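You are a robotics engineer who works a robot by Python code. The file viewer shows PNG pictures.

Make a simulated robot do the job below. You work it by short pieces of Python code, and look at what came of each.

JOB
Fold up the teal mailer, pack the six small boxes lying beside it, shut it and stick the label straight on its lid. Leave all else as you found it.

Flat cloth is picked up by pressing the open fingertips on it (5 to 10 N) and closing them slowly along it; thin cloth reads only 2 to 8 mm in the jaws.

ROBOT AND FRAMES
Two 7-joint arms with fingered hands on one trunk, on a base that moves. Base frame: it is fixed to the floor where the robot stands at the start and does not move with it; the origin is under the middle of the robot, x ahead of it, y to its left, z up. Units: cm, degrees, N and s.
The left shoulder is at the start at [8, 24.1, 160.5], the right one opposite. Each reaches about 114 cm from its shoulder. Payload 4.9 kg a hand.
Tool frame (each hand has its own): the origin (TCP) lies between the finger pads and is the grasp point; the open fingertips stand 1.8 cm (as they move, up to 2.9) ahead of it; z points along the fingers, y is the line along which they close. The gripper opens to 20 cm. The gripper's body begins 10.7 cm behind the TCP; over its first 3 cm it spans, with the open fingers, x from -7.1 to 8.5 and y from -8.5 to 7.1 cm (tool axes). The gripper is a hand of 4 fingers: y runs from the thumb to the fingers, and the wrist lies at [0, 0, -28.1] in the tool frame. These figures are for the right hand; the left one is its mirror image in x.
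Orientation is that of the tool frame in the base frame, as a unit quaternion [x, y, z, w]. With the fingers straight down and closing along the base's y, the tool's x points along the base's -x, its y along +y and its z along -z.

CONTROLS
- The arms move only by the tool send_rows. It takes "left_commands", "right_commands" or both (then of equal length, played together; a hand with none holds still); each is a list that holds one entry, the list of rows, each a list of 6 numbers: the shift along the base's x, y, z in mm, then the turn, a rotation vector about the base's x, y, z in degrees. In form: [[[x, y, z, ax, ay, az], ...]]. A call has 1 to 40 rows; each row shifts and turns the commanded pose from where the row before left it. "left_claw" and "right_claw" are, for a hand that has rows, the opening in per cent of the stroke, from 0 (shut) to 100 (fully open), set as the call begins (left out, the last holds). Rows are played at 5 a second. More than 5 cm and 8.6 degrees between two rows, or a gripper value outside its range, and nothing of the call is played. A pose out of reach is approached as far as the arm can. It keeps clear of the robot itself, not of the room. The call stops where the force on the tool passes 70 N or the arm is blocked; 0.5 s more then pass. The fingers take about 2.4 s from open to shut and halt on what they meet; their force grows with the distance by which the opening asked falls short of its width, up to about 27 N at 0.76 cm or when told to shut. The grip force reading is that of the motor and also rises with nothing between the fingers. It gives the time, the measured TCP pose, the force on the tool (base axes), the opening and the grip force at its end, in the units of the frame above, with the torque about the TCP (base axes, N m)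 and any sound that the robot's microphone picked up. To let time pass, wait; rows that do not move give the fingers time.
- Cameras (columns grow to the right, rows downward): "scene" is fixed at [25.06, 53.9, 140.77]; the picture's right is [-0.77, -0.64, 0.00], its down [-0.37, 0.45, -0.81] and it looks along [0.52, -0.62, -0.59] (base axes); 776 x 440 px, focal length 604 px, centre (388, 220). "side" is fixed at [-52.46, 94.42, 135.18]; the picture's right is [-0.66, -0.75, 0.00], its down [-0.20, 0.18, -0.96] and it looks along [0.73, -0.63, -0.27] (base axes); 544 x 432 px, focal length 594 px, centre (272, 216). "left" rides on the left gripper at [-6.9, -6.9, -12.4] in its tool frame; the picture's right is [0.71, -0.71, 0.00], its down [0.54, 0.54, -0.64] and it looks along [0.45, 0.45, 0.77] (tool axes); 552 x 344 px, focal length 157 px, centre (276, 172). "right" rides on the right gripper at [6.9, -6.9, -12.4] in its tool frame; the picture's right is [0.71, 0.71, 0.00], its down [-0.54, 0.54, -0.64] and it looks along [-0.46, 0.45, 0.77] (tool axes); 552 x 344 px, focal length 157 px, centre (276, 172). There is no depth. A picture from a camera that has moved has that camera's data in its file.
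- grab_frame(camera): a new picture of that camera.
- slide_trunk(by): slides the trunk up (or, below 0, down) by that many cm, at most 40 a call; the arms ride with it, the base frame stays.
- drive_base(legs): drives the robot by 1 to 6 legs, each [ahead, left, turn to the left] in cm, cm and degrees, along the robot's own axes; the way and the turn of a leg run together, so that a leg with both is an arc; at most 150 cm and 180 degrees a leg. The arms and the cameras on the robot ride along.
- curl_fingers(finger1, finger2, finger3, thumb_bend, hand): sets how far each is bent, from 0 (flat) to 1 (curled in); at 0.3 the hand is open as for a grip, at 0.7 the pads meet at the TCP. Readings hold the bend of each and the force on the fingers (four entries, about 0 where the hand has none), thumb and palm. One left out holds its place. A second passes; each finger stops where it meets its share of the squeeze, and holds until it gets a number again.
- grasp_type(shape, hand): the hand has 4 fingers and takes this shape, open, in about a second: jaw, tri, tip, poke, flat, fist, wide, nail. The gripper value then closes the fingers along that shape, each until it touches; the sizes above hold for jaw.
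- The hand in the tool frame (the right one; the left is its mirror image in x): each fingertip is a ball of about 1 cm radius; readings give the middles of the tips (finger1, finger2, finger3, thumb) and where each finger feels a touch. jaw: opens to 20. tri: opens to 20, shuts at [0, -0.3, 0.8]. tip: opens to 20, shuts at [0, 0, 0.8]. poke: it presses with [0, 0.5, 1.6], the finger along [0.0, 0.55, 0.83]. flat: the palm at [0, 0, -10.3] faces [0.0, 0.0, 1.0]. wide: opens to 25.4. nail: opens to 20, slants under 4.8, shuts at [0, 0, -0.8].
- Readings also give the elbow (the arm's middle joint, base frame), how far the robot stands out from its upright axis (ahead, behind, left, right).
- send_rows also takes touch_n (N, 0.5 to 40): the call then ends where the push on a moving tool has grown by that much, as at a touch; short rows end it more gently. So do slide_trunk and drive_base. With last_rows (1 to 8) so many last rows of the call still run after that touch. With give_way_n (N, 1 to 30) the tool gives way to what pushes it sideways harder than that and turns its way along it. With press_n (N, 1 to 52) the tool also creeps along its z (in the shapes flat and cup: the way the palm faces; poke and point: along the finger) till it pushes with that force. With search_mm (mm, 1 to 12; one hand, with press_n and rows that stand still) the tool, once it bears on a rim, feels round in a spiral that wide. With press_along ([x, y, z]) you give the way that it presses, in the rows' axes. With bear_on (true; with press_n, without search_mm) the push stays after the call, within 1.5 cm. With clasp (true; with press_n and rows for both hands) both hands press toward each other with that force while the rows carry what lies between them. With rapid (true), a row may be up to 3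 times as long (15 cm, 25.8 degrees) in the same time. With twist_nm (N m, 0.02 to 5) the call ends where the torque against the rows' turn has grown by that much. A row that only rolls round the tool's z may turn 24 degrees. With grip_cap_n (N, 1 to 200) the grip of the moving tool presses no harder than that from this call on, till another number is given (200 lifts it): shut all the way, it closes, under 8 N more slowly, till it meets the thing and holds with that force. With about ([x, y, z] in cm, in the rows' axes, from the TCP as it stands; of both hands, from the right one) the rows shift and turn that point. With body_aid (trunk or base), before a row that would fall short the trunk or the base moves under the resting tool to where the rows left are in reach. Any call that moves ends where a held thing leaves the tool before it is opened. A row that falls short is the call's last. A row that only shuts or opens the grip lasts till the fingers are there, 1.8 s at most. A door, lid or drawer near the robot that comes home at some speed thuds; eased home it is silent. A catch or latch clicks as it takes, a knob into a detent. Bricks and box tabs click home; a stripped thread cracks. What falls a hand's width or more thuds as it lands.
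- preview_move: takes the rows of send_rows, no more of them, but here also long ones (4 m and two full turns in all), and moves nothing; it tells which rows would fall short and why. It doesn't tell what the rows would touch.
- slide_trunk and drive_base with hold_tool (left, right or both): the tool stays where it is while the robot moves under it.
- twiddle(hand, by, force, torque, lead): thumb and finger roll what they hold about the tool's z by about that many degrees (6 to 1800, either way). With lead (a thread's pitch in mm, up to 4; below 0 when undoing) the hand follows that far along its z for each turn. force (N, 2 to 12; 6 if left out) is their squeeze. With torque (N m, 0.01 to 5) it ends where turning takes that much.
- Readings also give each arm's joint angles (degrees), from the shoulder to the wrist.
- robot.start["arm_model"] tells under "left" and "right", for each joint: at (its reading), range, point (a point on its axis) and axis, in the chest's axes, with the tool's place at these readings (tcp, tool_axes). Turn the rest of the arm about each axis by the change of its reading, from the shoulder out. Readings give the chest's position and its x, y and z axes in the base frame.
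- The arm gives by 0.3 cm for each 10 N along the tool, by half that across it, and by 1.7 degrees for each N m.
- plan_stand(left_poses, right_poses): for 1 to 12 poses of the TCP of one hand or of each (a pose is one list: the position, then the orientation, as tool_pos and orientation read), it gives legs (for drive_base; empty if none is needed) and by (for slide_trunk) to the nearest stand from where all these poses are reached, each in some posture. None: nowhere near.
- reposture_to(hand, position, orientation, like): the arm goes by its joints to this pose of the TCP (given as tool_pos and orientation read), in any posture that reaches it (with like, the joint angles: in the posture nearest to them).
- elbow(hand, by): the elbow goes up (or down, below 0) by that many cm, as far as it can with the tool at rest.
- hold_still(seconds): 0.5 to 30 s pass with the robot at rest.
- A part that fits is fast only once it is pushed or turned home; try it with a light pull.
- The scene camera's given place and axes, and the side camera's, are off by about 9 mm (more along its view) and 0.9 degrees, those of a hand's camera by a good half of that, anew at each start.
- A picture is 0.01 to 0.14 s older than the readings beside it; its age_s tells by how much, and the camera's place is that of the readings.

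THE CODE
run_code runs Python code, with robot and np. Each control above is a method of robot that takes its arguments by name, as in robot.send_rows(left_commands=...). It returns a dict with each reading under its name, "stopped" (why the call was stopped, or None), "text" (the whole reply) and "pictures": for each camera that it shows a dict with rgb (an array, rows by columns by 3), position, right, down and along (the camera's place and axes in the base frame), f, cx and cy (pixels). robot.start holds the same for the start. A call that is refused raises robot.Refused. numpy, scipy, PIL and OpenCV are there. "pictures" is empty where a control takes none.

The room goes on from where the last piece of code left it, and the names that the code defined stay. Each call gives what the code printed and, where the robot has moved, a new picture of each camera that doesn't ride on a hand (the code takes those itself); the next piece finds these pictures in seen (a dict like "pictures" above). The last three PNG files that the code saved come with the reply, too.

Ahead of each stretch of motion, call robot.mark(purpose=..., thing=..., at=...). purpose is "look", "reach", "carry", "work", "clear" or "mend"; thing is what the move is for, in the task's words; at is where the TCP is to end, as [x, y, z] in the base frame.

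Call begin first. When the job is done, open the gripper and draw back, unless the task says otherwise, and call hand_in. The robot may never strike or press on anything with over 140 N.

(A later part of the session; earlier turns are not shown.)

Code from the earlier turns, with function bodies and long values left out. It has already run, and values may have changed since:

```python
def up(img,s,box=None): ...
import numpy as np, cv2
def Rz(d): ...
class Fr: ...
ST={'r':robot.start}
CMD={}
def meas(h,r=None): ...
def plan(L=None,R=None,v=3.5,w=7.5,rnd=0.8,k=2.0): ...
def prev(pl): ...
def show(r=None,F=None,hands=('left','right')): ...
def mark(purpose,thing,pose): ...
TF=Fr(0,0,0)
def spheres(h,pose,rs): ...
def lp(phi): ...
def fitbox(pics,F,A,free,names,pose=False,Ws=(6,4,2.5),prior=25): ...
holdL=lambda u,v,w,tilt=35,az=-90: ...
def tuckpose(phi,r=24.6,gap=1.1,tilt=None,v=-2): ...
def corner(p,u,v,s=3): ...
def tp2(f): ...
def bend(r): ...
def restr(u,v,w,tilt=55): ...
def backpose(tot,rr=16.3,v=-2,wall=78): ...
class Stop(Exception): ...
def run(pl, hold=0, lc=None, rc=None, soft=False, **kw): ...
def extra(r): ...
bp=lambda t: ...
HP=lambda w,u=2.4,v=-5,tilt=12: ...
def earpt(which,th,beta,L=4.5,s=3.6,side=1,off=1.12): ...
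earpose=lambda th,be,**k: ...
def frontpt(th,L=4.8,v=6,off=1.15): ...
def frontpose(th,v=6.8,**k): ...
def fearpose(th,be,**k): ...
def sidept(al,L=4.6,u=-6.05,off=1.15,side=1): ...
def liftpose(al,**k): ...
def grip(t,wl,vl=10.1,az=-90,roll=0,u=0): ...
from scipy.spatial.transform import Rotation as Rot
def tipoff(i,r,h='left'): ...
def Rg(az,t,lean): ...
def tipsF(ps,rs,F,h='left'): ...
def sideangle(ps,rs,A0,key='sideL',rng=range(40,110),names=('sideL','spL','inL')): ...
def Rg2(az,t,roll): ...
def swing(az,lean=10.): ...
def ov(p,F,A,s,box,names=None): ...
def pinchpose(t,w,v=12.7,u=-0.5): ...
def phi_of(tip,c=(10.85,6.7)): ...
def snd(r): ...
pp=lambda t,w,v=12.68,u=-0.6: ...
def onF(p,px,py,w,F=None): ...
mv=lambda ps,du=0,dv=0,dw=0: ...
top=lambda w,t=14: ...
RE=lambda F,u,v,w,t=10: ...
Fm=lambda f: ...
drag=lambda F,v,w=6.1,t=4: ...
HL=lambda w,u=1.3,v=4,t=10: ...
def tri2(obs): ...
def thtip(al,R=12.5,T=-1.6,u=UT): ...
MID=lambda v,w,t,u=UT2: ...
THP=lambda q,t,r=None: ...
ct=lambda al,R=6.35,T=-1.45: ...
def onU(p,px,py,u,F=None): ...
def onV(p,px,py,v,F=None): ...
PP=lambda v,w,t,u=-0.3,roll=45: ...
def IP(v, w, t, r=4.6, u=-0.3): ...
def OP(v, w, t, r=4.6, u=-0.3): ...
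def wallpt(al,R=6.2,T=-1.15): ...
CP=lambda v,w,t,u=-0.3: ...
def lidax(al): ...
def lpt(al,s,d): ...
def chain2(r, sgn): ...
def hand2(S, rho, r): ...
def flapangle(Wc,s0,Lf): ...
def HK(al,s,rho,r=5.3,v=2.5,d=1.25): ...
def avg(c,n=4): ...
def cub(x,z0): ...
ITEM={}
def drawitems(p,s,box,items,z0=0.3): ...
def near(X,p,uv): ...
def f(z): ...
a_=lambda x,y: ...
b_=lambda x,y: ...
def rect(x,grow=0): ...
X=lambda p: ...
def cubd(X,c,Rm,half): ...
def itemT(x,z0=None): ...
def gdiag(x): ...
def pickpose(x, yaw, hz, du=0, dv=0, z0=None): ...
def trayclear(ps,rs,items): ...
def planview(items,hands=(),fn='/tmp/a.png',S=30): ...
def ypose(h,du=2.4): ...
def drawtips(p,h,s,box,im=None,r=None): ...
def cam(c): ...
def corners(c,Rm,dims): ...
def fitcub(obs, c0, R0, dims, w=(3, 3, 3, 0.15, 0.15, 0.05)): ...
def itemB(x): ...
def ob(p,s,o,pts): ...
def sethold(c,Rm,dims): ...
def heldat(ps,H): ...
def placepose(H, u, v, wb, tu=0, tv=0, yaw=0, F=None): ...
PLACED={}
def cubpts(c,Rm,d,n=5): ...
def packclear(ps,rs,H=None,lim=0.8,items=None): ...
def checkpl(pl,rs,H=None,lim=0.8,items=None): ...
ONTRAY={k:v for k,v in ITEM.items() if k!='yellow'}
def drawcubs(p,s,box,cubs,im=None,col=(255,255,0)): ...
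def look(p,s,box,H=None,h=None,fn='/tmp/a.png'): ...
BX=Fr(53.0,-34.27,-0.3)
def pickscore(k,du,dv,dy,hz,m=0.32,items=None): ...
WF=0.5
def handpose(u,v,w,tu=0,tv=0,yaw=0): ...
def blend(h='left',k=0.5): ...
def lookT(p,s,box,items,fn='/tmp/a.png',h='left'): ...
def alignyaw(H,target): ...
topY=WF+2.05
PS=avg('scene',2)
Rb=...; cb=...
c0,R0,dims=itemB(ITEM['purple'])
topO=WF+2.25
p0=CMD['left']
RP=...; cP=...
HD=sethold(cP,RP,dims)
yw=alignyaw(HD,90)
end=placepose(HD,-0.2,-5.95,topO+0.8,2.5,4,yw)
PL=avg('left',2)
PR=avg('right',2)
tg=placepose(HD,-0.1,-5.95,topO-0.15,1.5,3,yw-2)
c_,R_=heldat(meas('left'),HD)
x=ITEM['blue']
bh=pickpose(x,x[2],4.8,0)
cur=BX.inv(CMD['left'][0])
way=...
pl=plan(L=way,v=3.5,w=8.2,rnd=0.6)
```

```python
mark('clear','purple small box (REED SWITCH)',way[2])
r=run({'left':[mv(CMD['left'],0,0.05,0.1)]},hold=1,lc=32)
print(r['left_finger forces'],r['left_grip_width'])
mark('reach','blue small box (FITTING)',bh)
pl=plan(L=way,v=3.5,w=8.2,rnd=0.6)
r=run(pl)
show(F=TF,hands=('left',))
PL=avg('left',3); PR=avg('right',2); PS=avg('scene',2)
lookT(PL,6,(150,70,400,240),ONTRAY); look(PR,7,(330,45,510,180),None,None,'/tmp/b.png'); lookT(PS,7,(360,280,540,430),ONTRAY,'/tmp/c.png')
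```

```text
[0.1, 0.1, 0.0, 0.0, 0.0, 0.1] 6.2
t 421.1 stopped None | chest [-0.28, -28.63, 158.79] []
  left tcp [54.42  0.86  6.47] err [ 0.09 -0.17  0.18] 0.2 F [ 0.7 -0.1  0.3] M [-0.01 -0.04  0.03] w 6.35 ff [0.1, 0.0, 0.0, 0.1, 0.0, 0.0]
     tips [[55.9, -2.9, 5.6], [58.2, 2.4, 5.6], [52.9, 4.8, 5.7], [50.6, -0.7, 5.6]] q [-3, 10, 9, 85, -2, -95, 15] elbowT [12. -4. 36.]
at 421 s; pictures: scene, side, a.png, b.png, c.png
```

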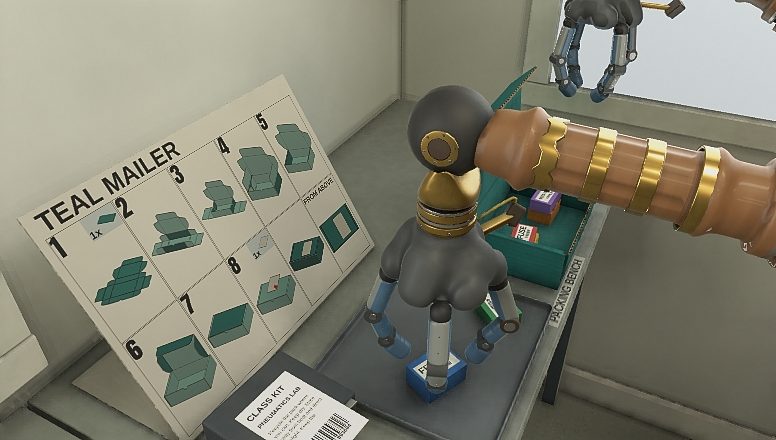

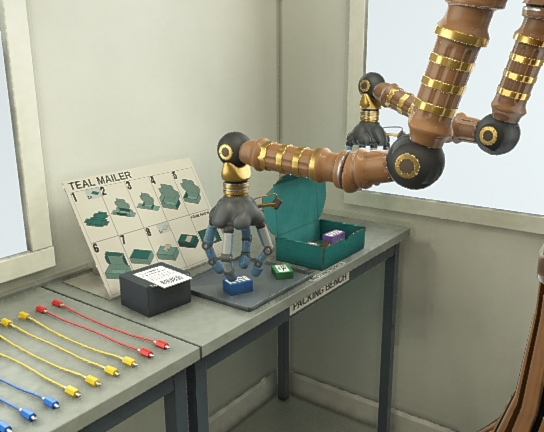

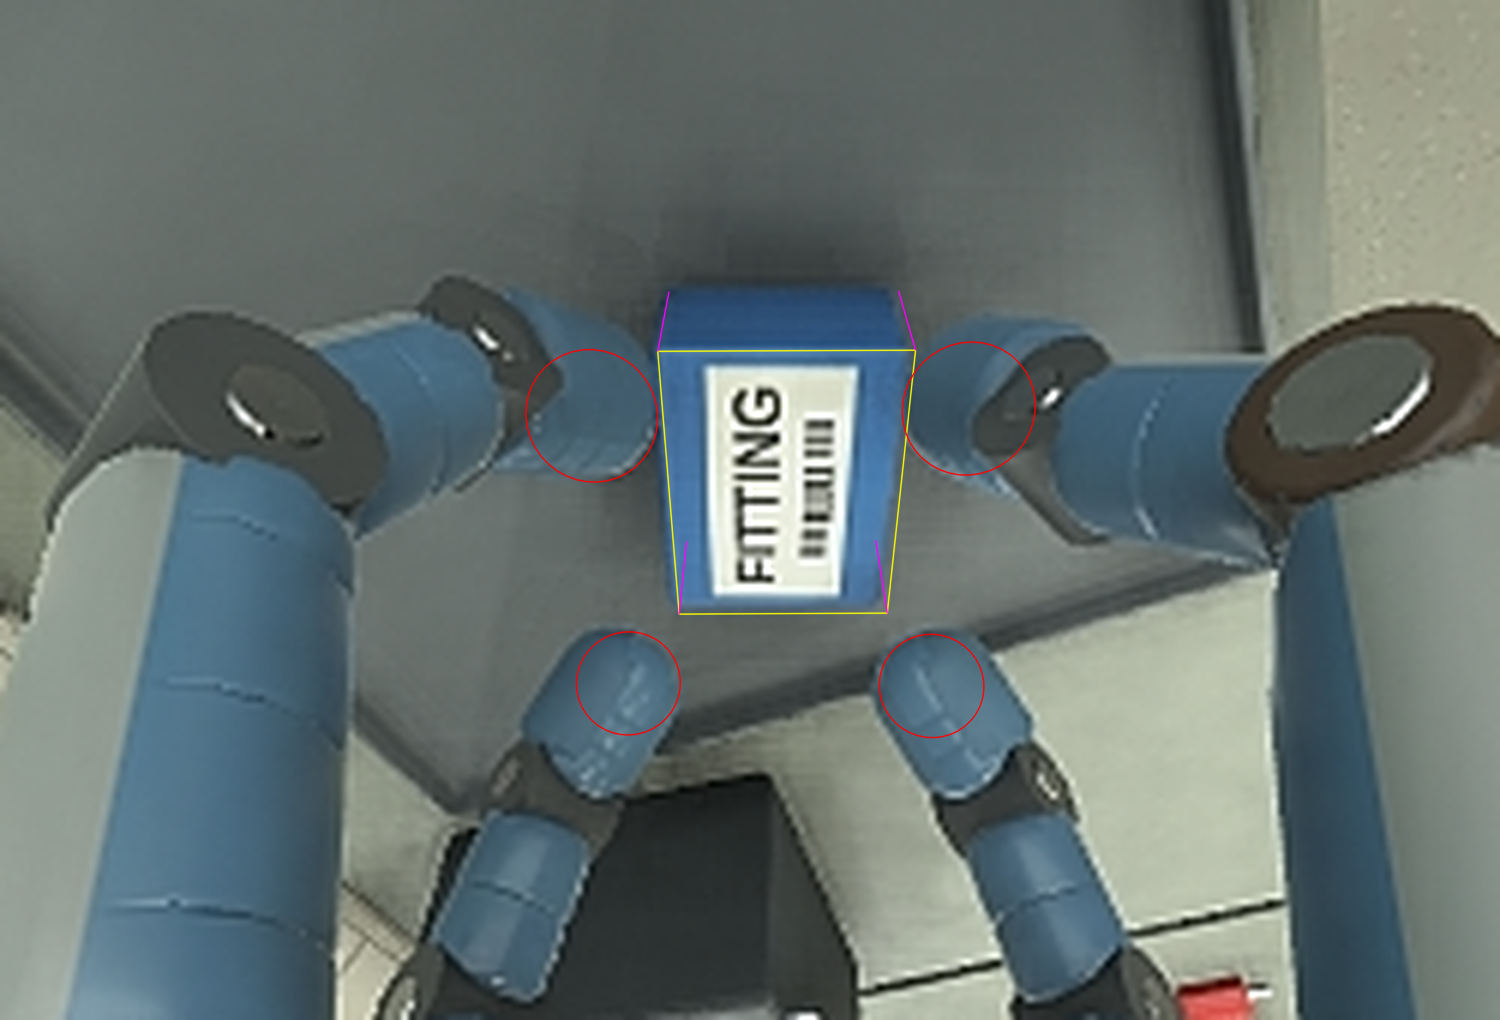

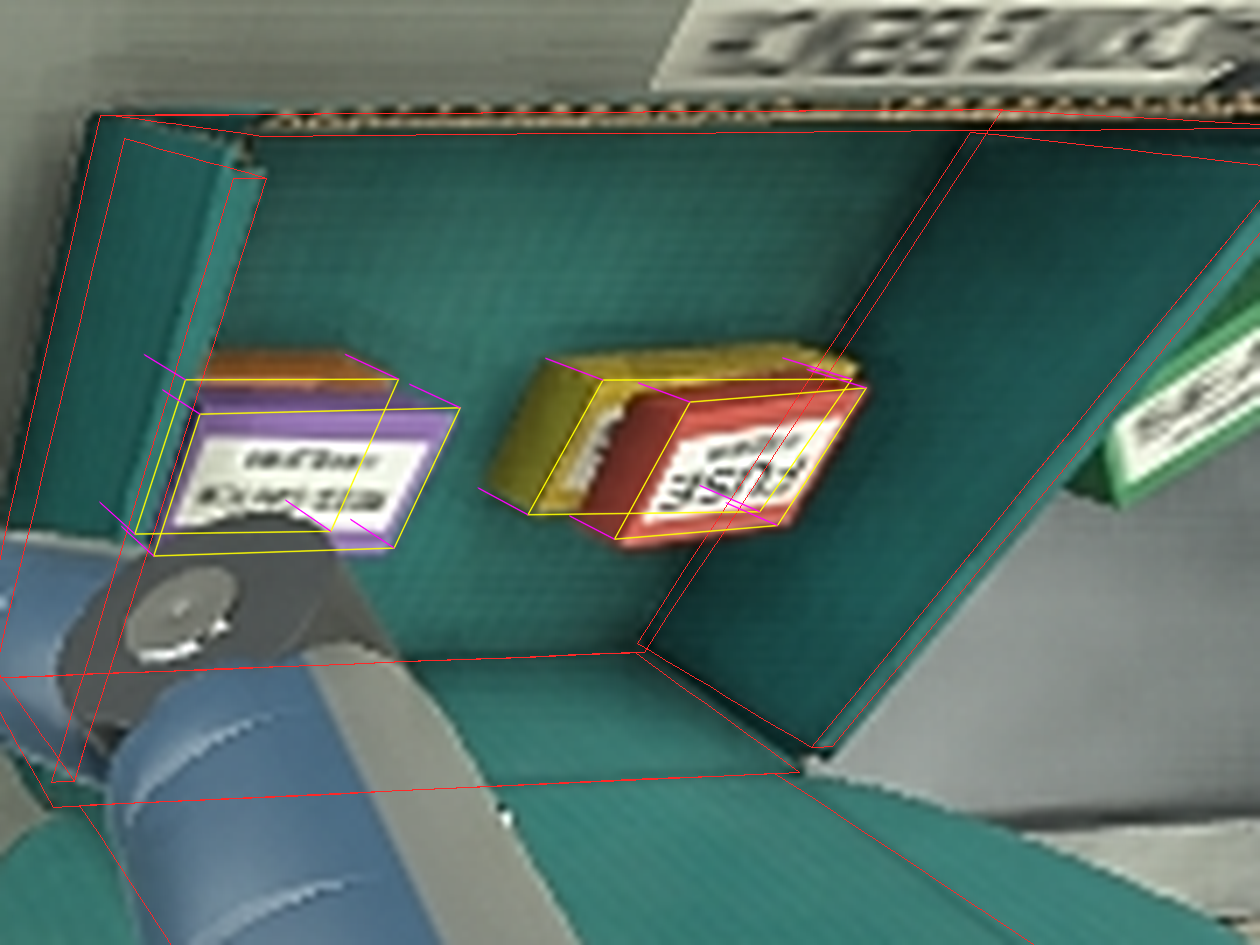

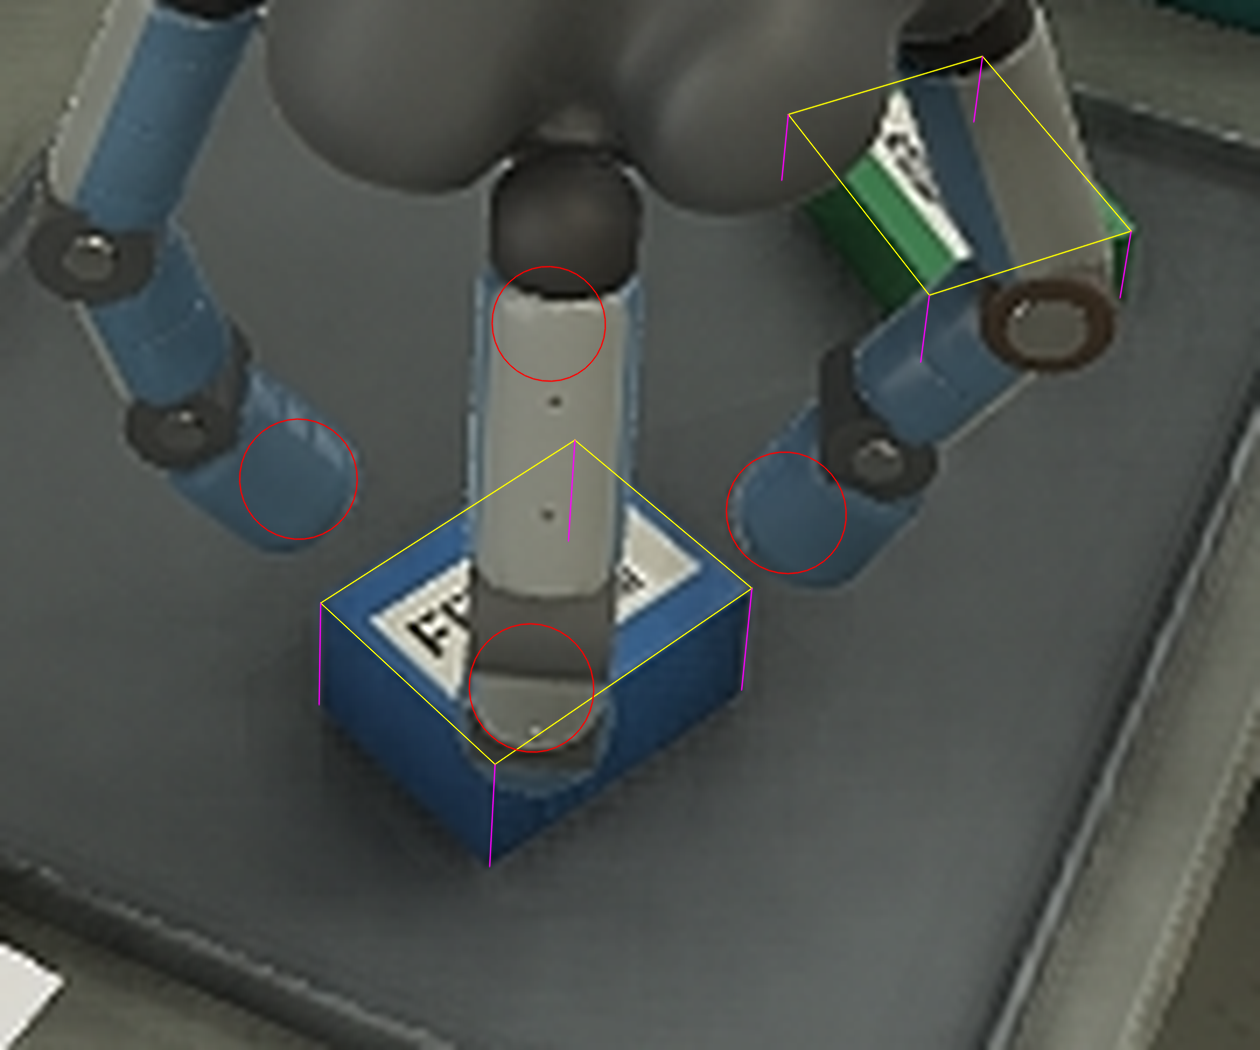

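```python
blend('left',0.8)
x=ITEM['blue']
bg=pickpose(x,x[2],2.05,-0.03,-0.03)
mark('reach','blue small box (FITTING)',bg)
r=run(plan(L=[mv(bg,0,0,1.9),bg],v=0.8,w=3,k=1),lc=39,touch_n=4)
show(F=TF,hands=('left',))
if abs(TF.inv(meas('left')[0])[2]-TF.inv(bg[0])[2])<0.25:
    r=run({'left':[CMD['left']]},hold=1,lc=31)
    show(F=TF,hands=('left',))
PL=avg('left',2); PS=avg('scene',2)
lookT(PL,7,(180,80,380,230),ONTRAY); lookT(PS,9,(370,310,510,420),ONTRAY,'/tmp/b.png')
```

```text
t 422.7 stopped None | chest [-0.28, -28.62, 158.79] []
  left tcp [54.35  0.96  3.6 ] err [ 0.   -0.03  0.06] 0.2 F [ 0.  -0.3  0.2] M [-0.01  0.    0.02] w 7.75 ff [0.1, 0.0, 0.0, 0.1, 0.0, 0.0]
     tips [[56.2, -3.6, 2.7], [58.7, 2.9, 2.8], [52.6, 5.4, 2.9], [49.8, -0.8, 2.8]] q [-3, 10, 9, 81, -2, -90, 15] elbowT [13. -4. 35.]
  >> ['left_mean force: [-0.05, 0.05, 0.11]', 'left_touch: [-, [0.06, 3.44, 0.72], [3.45, 0.44, 0.63], [0.0, -2.63, 0.55]]', 'right_mean force: [0.07, -0.04, 0.09]']
t 424.2 stopped None | chest [-0.28, -28.63, 158.79] [('left_touch', [None, [0.06, 3.44, 0.72], [3.45, 0.44, 0.63], [0.0, -2.63, 0.55]])]
  left tcp [54.34  0.95  3.6 ] err [-0.01 -0.04  0.06] 0.2 F [ 0.  -0.4 -0.4] M [-0.01  0.    0.02] w 6.37 ff [0.0, 7.3, 6.5, 0.0, 0.9, 0.0]
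     tips [[55.0, -2.3, 3.1], [58.2, 2.2, 2.9], [52.8, 4.5, 3.0], [51.1, -0.3, 3.0]] q [-3, 10, 9, 81, -2, -90, 15] elbowT [13. -4. 35.]
at 424 s; pictures: scene, side, a.png, b.png
```

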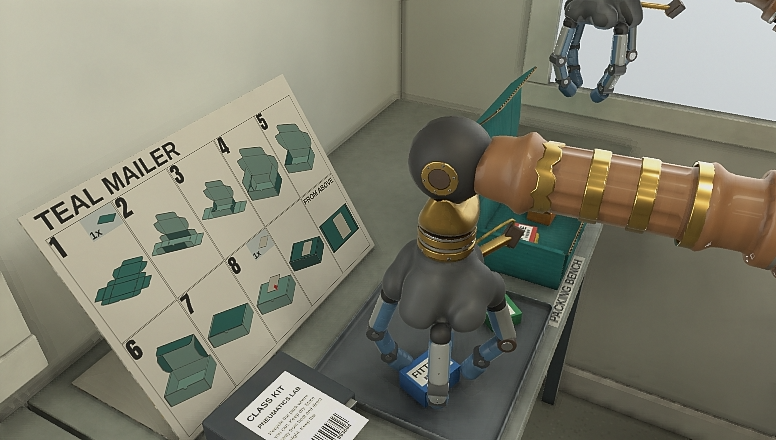

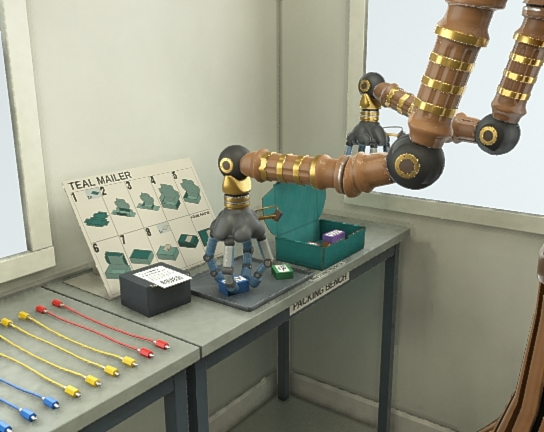

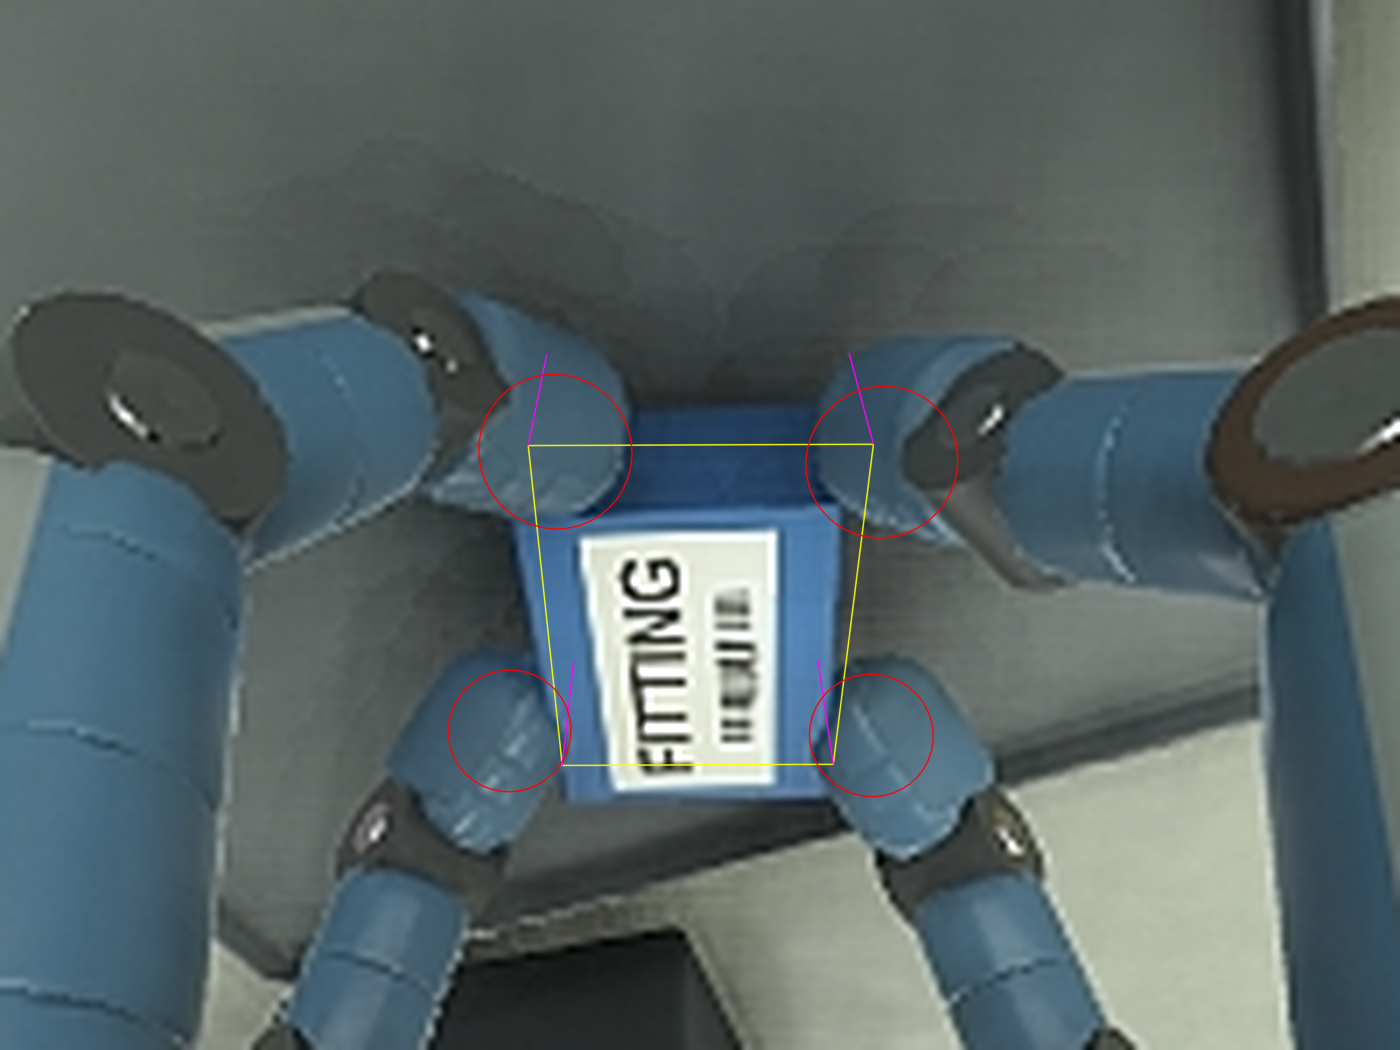

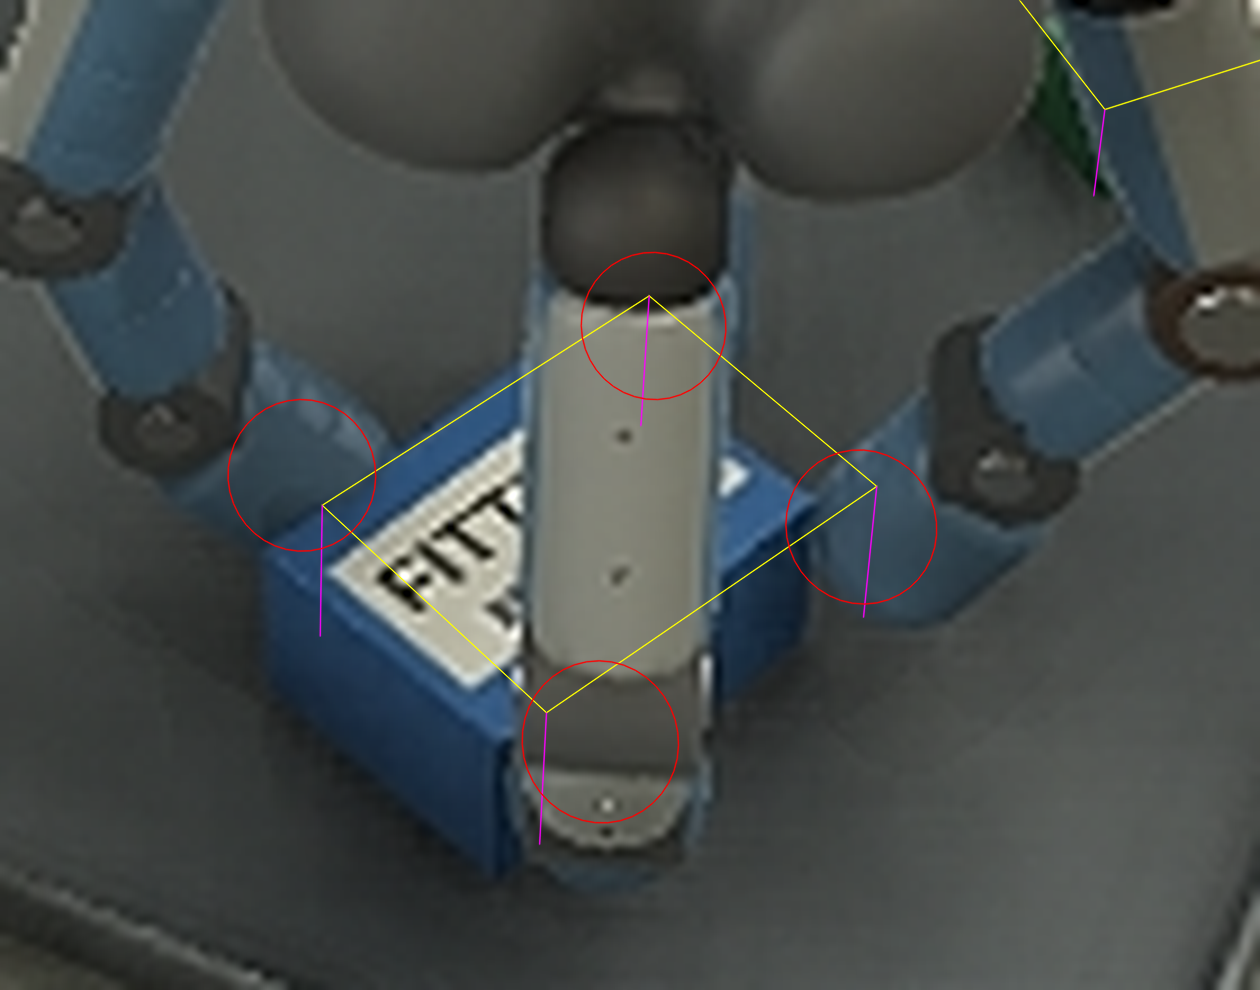

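```python
mark('carry','blue small box (FITTING)',handpose(-0.35,-0.15,3.4))
r=run(plan(L=[mv(CMD['left'],0,-0.2,2.0)],v=1.2,k=1))
show(F=TF,hands=('left',))
PL=avg('left',2); PS=avg('scene',2); PD=avg('side',2)
up(PL['rgb'],7,(180,80,380,230)).save('/tmp/a.png'); up(PS['rgb'],9,(370,300,510,410)).save('/tmp/b.png'); up(PD['rgb'],14,(200,245,280,305)).save('/tmp/c.png')
r=robot.preview_move(left_commands=[[[0,0,0,0,0,0]]]); print(r.get('left_finger forces'))
```

```text
>> ['left_touch: [[-2.65, 0.43, 0.47], [0.16, 3.39, 0.69], [3.54, 0.39, 0.65], [0.0, -2.69, 0.52]]']
t 425.3 stopped None | chest [-0.27, -28.62, 158.79] [('left_touch', [[-2.65, 0.43, 0.47], [0.16, 3.39, 0.69], [3.54, 0.39, 0.65], [0.0, -2.69, 0.52]])]
  left tcp [54.25  0.74  5.44] err [-0.1  -0.05 -0.1 ] 0.2 F [-0.2 -0.4 -0.5] M [ 0.    0.   -0.01] w 6.37 ff [1.9, 5.5, 4.8, 0.0, 1.8, 0.0]
     tips [[55.4, -2.5, 4.9], [58.0, 2.0, 4.8], [52.6, 4.3, 4.9], [51.0, -0.5, 4.9]] q [-3, 10, 9, 84, -2, -93, 15] elbowT [13. -4. 35.]
None
at 425 s; pictures: scene, side, a.png, b.png, c.png
```

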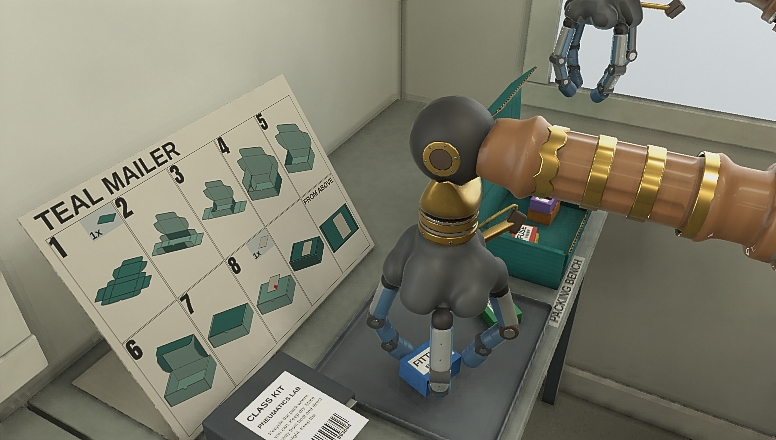

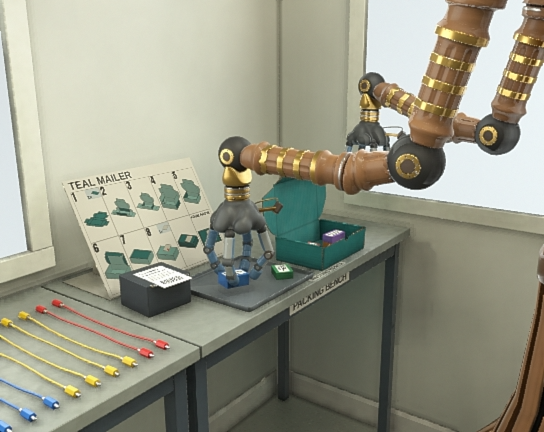

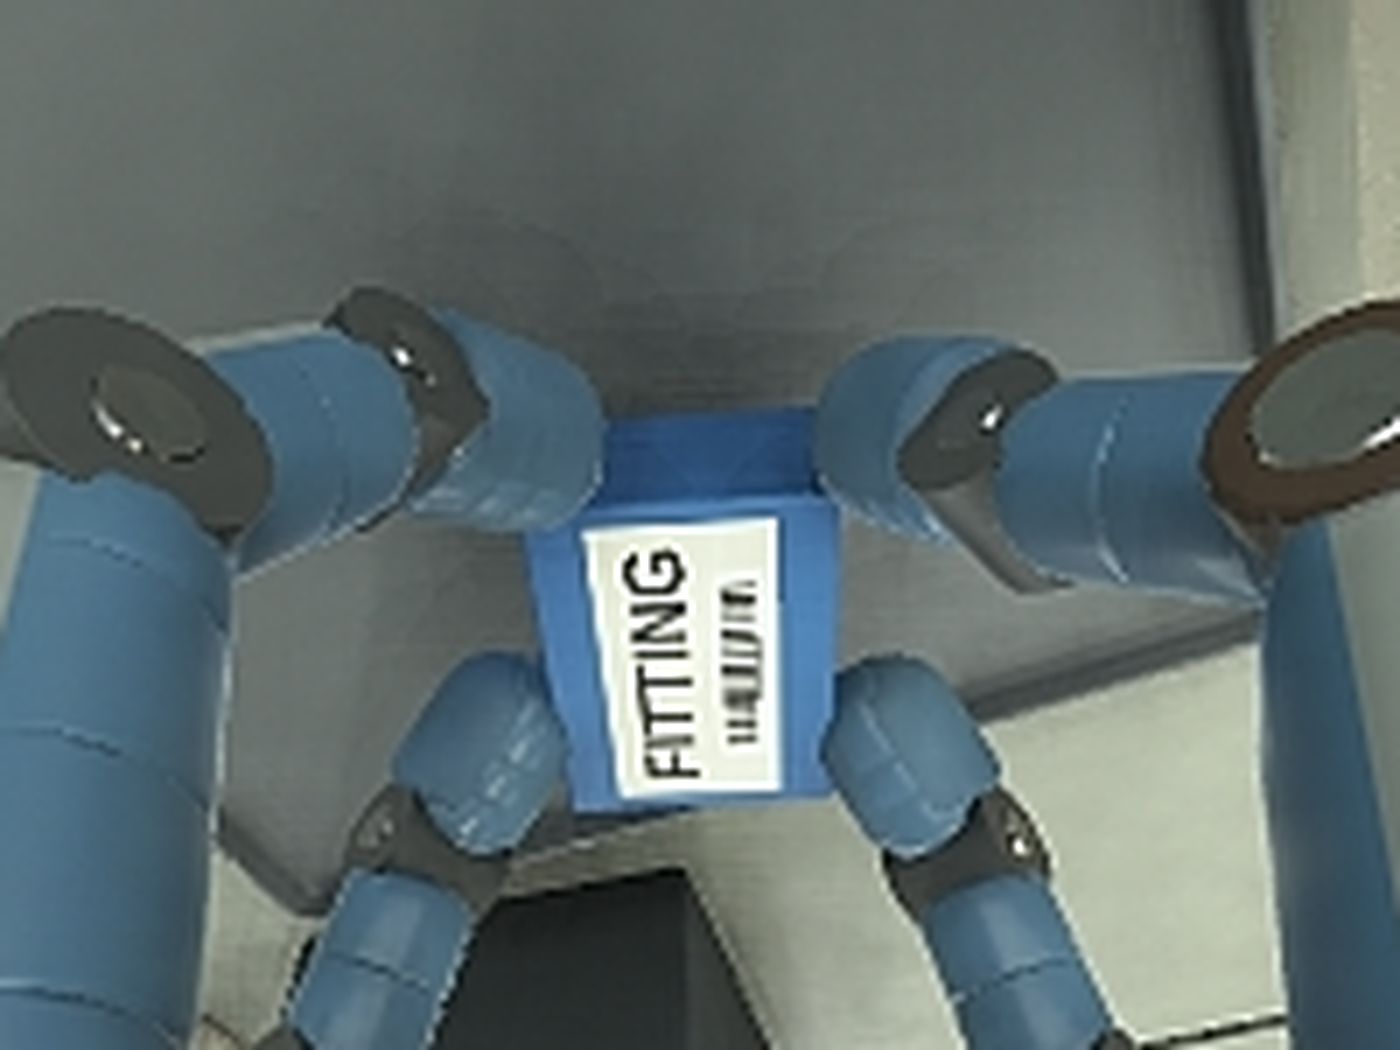

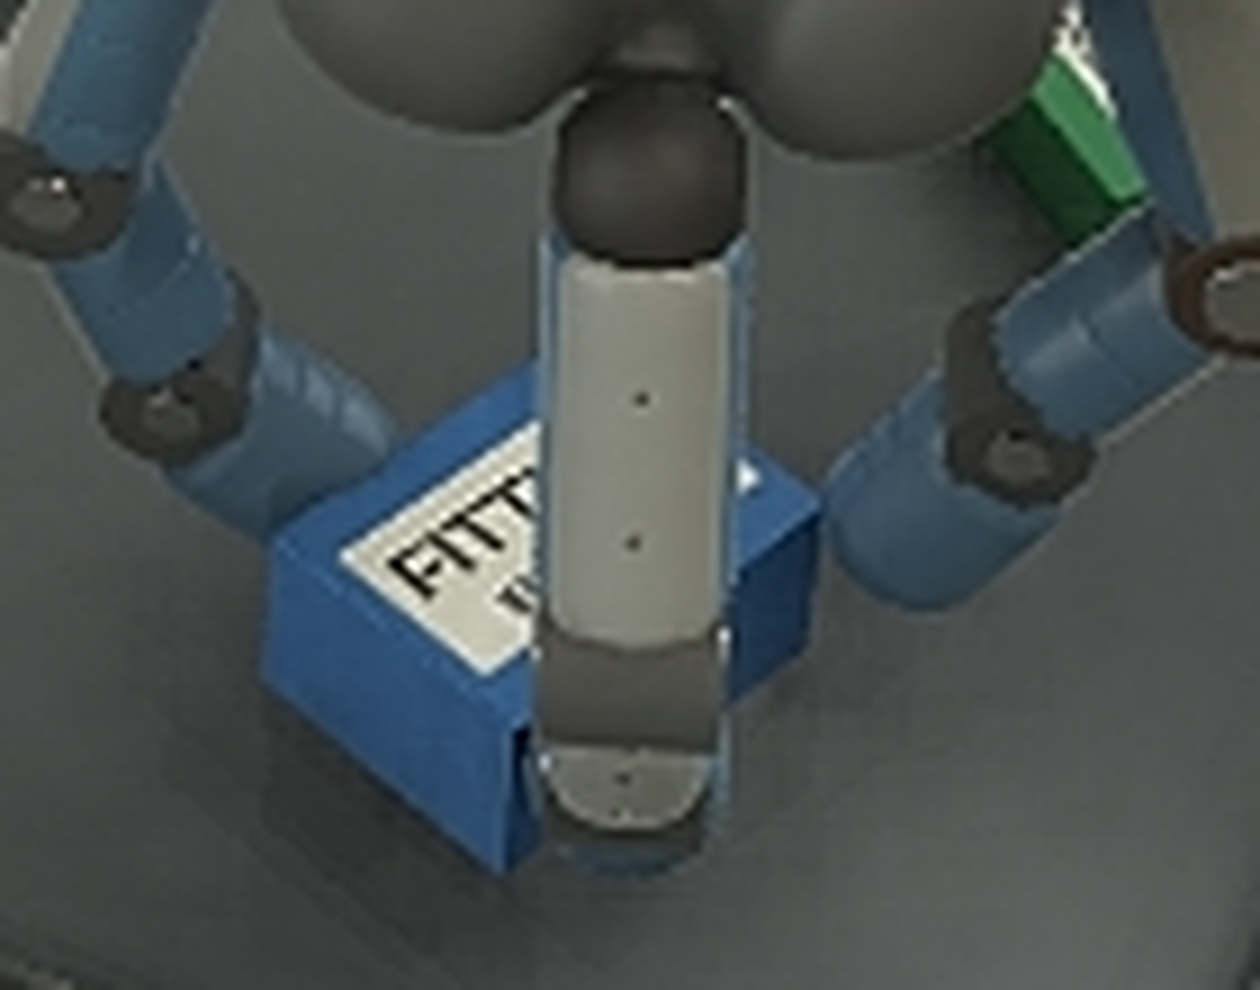

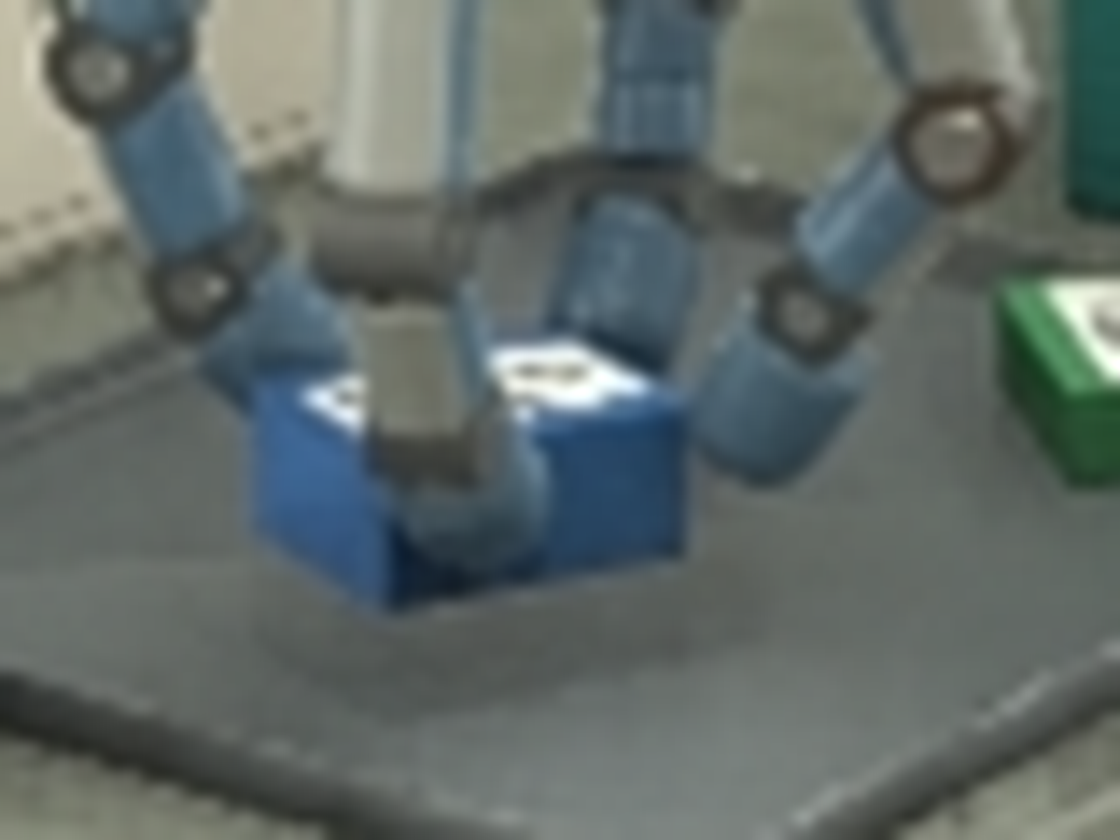

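```python
c0,R0,dims=itemB(ITEM['blue'])
cB_,RB_=fitcub(ob(PS,9,(370,300),[(270,546),(820,507),(507,725),(503,879),(262,679),(808,646)])+ob(PL,7,(180,80),[(839,494),(577,813),(522,510)])+ob(PD,14,(200,245),[(252,378),(688,412),(390,612),(684,555)]),c0+TF.R@[0.3,0.8,1.9],R0,dims,w=(3,3,3,0.3,0.3,0.05))
print(TF.inv(cB_).round(2),Rot.from_matrix(TF.R.T@RB_).as_euler('ZYX',degrees=True).round(1))
HD=sethold(cB_,RB_,dims); ONTRAY.pop('blue',None)
yw=alignyaw(HD,0); print(yw)
PLACED['yellow']=(BX.p([-0.1,6.1,WF+1.025]),BX.R@Rz(-89.5),np.array(ITEM['yellow'][3:6]))
PLACED['red']=(BX.p([-0.05,6.0,topY+0.815]),BX.R@Rz(94),np.array(ITEM['red'][3:6]))
PLACED['purple']=(BX.p([-0.15,-6.15,topO+1.0]),BX.R@Rz(90),np.array(ITEM['purple'][3:6]))
for ub in (0.5,0.7,0.9):
  for wb in (WF,1.5,2.5,3.5):
    e=placepose(HD,ub,-0.15,wb,1.5,0,yw); print(ub,wb,BX.inv(e[0]).round(2),packclear(e,[3.5,4.2,4.2,3.5],HD,0.7))
```

```text
fitcub shift [ 0.18  0.13 -0.12  3.28  0.5   4.19] rms 0.44 [(1, -1, 1), (-1, 1, 1), (1, 1, 1), (1, 1, -1), (1, -1, -1), (-1, 1, -1), (-1, 1, 1), (1, -1, 1), (-1, -1, 1), (1, -1, 1), (-1, 1, 1), (1, 1, -1), (-1, 1, -1)]
[54.84  1.92  3.79] [70.7 -3.2  1. ]
box euler at yaw0 [ 4.2 -3.   1. ]
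-4.206952429496965
0.5 0.5 [-0.85  0.02  3.7 ] {'front': (0.7, 'f1mid'), 'yellow': (-0.21, 'f3tip'), 'red': (0.1, 'f3dist'), 'orange': (-0.74, 'f2tip'), 'purple': (-0.67, 'f2tip'), 'box-yellow': 0.49, 'box-purple': 0.53}
0.5 1.5 [-0.85  0.02  4.7 ] {'yellow': (0.58, 'f3tip'), 'red': (0.15, 'f3dist'), 'orange': (0.23, 'f2tip'), 'purple': (-0.67, 'f2tip'), 'box-yellow': 0.49, 'box-purple': 0.53}
0.5 2.5 [-0.85  0.02  5.7 ] {'red': (0.45, 'f3tip'), 'purple': (-0.58, 'f2tip'), 'box-yellow': 0.51, 'box-purple': 0.55}
0.5 3.5 [-0.85  0.02  6.7 ] {'purple': (0.29, 'f2tip'), 'box-purple': 0.57}
0.7 0.5 [-0.65  0.02  3.7 ] {'yellow': (-0.03, 'f3tip'), 'red': (0.25, 'f3dist'), 'orange': (-0.64, 'f2tip'), 'purple': (-0.47, 'f2tip'), 'box-yellow': 0.49, 'box-purple': 0.53}
0.7 1.5 [-0.65  0.02  4.7 ] {'yellow': (0.67, 'f3tip'), 'red': (0.29, 'f3dist'), 'orange': (0.25, 'f2tip'), 'purple': (-0.47, 'f2tip'), 'box-yellow': 0.49, 'box-purple': 0.53}
0.7 2.5 [-0.65  0.02  5.7 ] {'red': (0.53, 'f3tip'), 'purple': (-0.41, 'f2tip'), 'box-yellow': 0.51, 'box-purple': 0.55}
0.7 3.5 [-0.65  0.02  6.7 ] {'tuck': (0.6, 'body'), 'purple': (0.36, 'f2tip'), 'box-purple': 0.57}
0.9 0.5 [-0.45  0.02  3.7 ] {'yellow': (-0.07, 'thtip'), 'red': (0.4, 'f3dist'), 'orange': (-0.48, 'f2tip'), 'purple': (-0.27, 'f2tip'), 'box-yellow': 0.5, 'box-purple': 0.53}
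0.9 1.5 [-0.45  0.02  4.7 ] {'yellow': (0.56, 'thtip'), 'red': (0.42, 'f3tip'), 'orange': (0.31, 'f2tip'), 'purple': (-0.27, 'f2tip'), 'box-yellow': 0.5, 'box-purple': 0.53}
0.9 2.5 [-0.45  0.02  5.7 ] {'red': (0.58, 'thtip'), 'purple': (-0.23, 'f2tip'), 'box-yellow': 0.51, 'box-purple': 0.55}
0.9 3.5 [-0.45  0.02  6.7 ] {'tuck': (0.5, 'body'), 'purple': (0.45, 'f2tip'), 'box-purple': 0.57}
at 425 s; pictures: none, as the robot has not moved
```

```python
ft=np.array(ST['r']['left_fingertips']); print(ft)
rsN=np.linalg.norm(ft[:,:2],axis=1)
def slotscore(ub,vb,yaw,rs=rsN,H=None,wbs=(WF,1.3,2.2,3.0)):
    m=[]
    for wb in wbs:
        e=placepose(H,ub,vb,wb,1.5,0,yaw)
        X,rad,N=spheres('left',e,rs); Q=cubpts(*heldat(e,H),H['d'])
        for k,(c,Rm,d) in PLACED.items():
            m.append(((cubd(X,c,Rm,d/2)-rad).min(),k,'f')); m.append((cubd(Q,c,Rm,d/2).min()-0.15,k,'b'))
    return min(m)
res_=sorted([(slotscore(ub,vb,y_,H=HD),ub,vb,y_) for ub in (0.8,1.0,1.2,1.4) for vb in (-0.3,-0.15,0,0.15) for y_ in (-4,-2,0,2)],reverse=True)
for a_ in res_[:8]: print(a_)
```

```text
[[-3.4  -0.1   0.49]
 [-0.21  3.91  0.66]
 [ 3.94 -0.24  0.53]
 [-0.01 -3.47  0.57]]
((np.float64(-0.12467143172441075), 'yellow', 'f'), 1.0, 0.15, 0)
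((np.float64(-0.14671232691891667), 'orange', 'f'), 1.0, 0, 0)
((np.float64(-0.1649842178394998), 'purple', 'f'), 1.2, 0.15, 2)
((np.float64(-0.17898344107006825), 'purple', 'f'), 1.0, 0.15, -2)
((np.float64(-0.19157677911066617), 'yellow', 'f'), 1.2, 0, 0)
((np.float64(-0.19415443168344282), 'yellow', 'f'), 1.2, 0.15, 0)
((np.float64(-0.2139271134136127), 'purple', 'f'), 1.2, -0.15, 0)
((np.float64(-0.21412360131505492), 'yellow', 'f'), 1.0, 0.15, 2)
at 425 s; pictures: none, as the robot has not moved
```

```python
pre=placepose(HD,0.2,0.05,5.2,7,0,0)
way=[handpose(-1,29,10.0,0,0,52),handpose(-3.2,20,11.6,2,0,36),handpose(-3.8,9,11.6,6,0,12),placepose(HD,-1.8,1.0,7.6,8,0,1),pre]
pl=plan(L=way,v=3.3,w=8.0,rnd=0.6)
checkpl(pl,rsN,HD,1.0,ONTRAY)
mark('carry','blue small box (FITTING)',placepose(HD,1.05,0.05,WF,1.5,0,0))
r=run(pl)
show(F=BX,hands=('left',))
PL=avg('left',2); PR=avg('right',2)
look(PL,5,(130,60,410,260),HD,'left'); look(PR,7,(330,45,510,180),HD,None,'/tmp/b.png')
```

```text
13 [-1.3  0.1  8.5] {'tuck': (0.7, 'body'), 'box-purple': 0.87}
  >> ['left_touch: [[-2.97, 0.36, 1.37], [0.19, 3.18, 0.63], [3.35, 0.14, 0.63], -]', 'stopped in row 10 (left hand): the held thing left the tool; the commanded pose is now the measured one']
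  >> ['left_touch: [-, [0.36, 3.58, 0.84], [3.63, 0.37, 0.85], -]']
t 430.1 stopped None | chest [-0.46, -28.7, 158.68] [('left_touch', [None, [0.36, 3.58, 0.84], [3.63, 0.37, 0.85], None])]
  left tcp [-1.08  0.13  8.45] err [ 0.22  0.01 -0.06] 0.4 F [-0.2  0.1 -1.6] M [ 0.01  0.02 -0.04] w 6.3 ff [0.1, 4.7, 4.9, 0.0, 0.1, 0.0]
     tips [[-3.8, -2.8, 7.3], [1.8, -2.8, 8.0], [1.9, 3.2, 8.0], [-3.9, 3.0, 7.3]] q [-23, 14, -12, 82, -1, -90, -10] elbowT [ 14. -10.  36.]
at 430 s; pictures: scene, side, a.png, b.png
```

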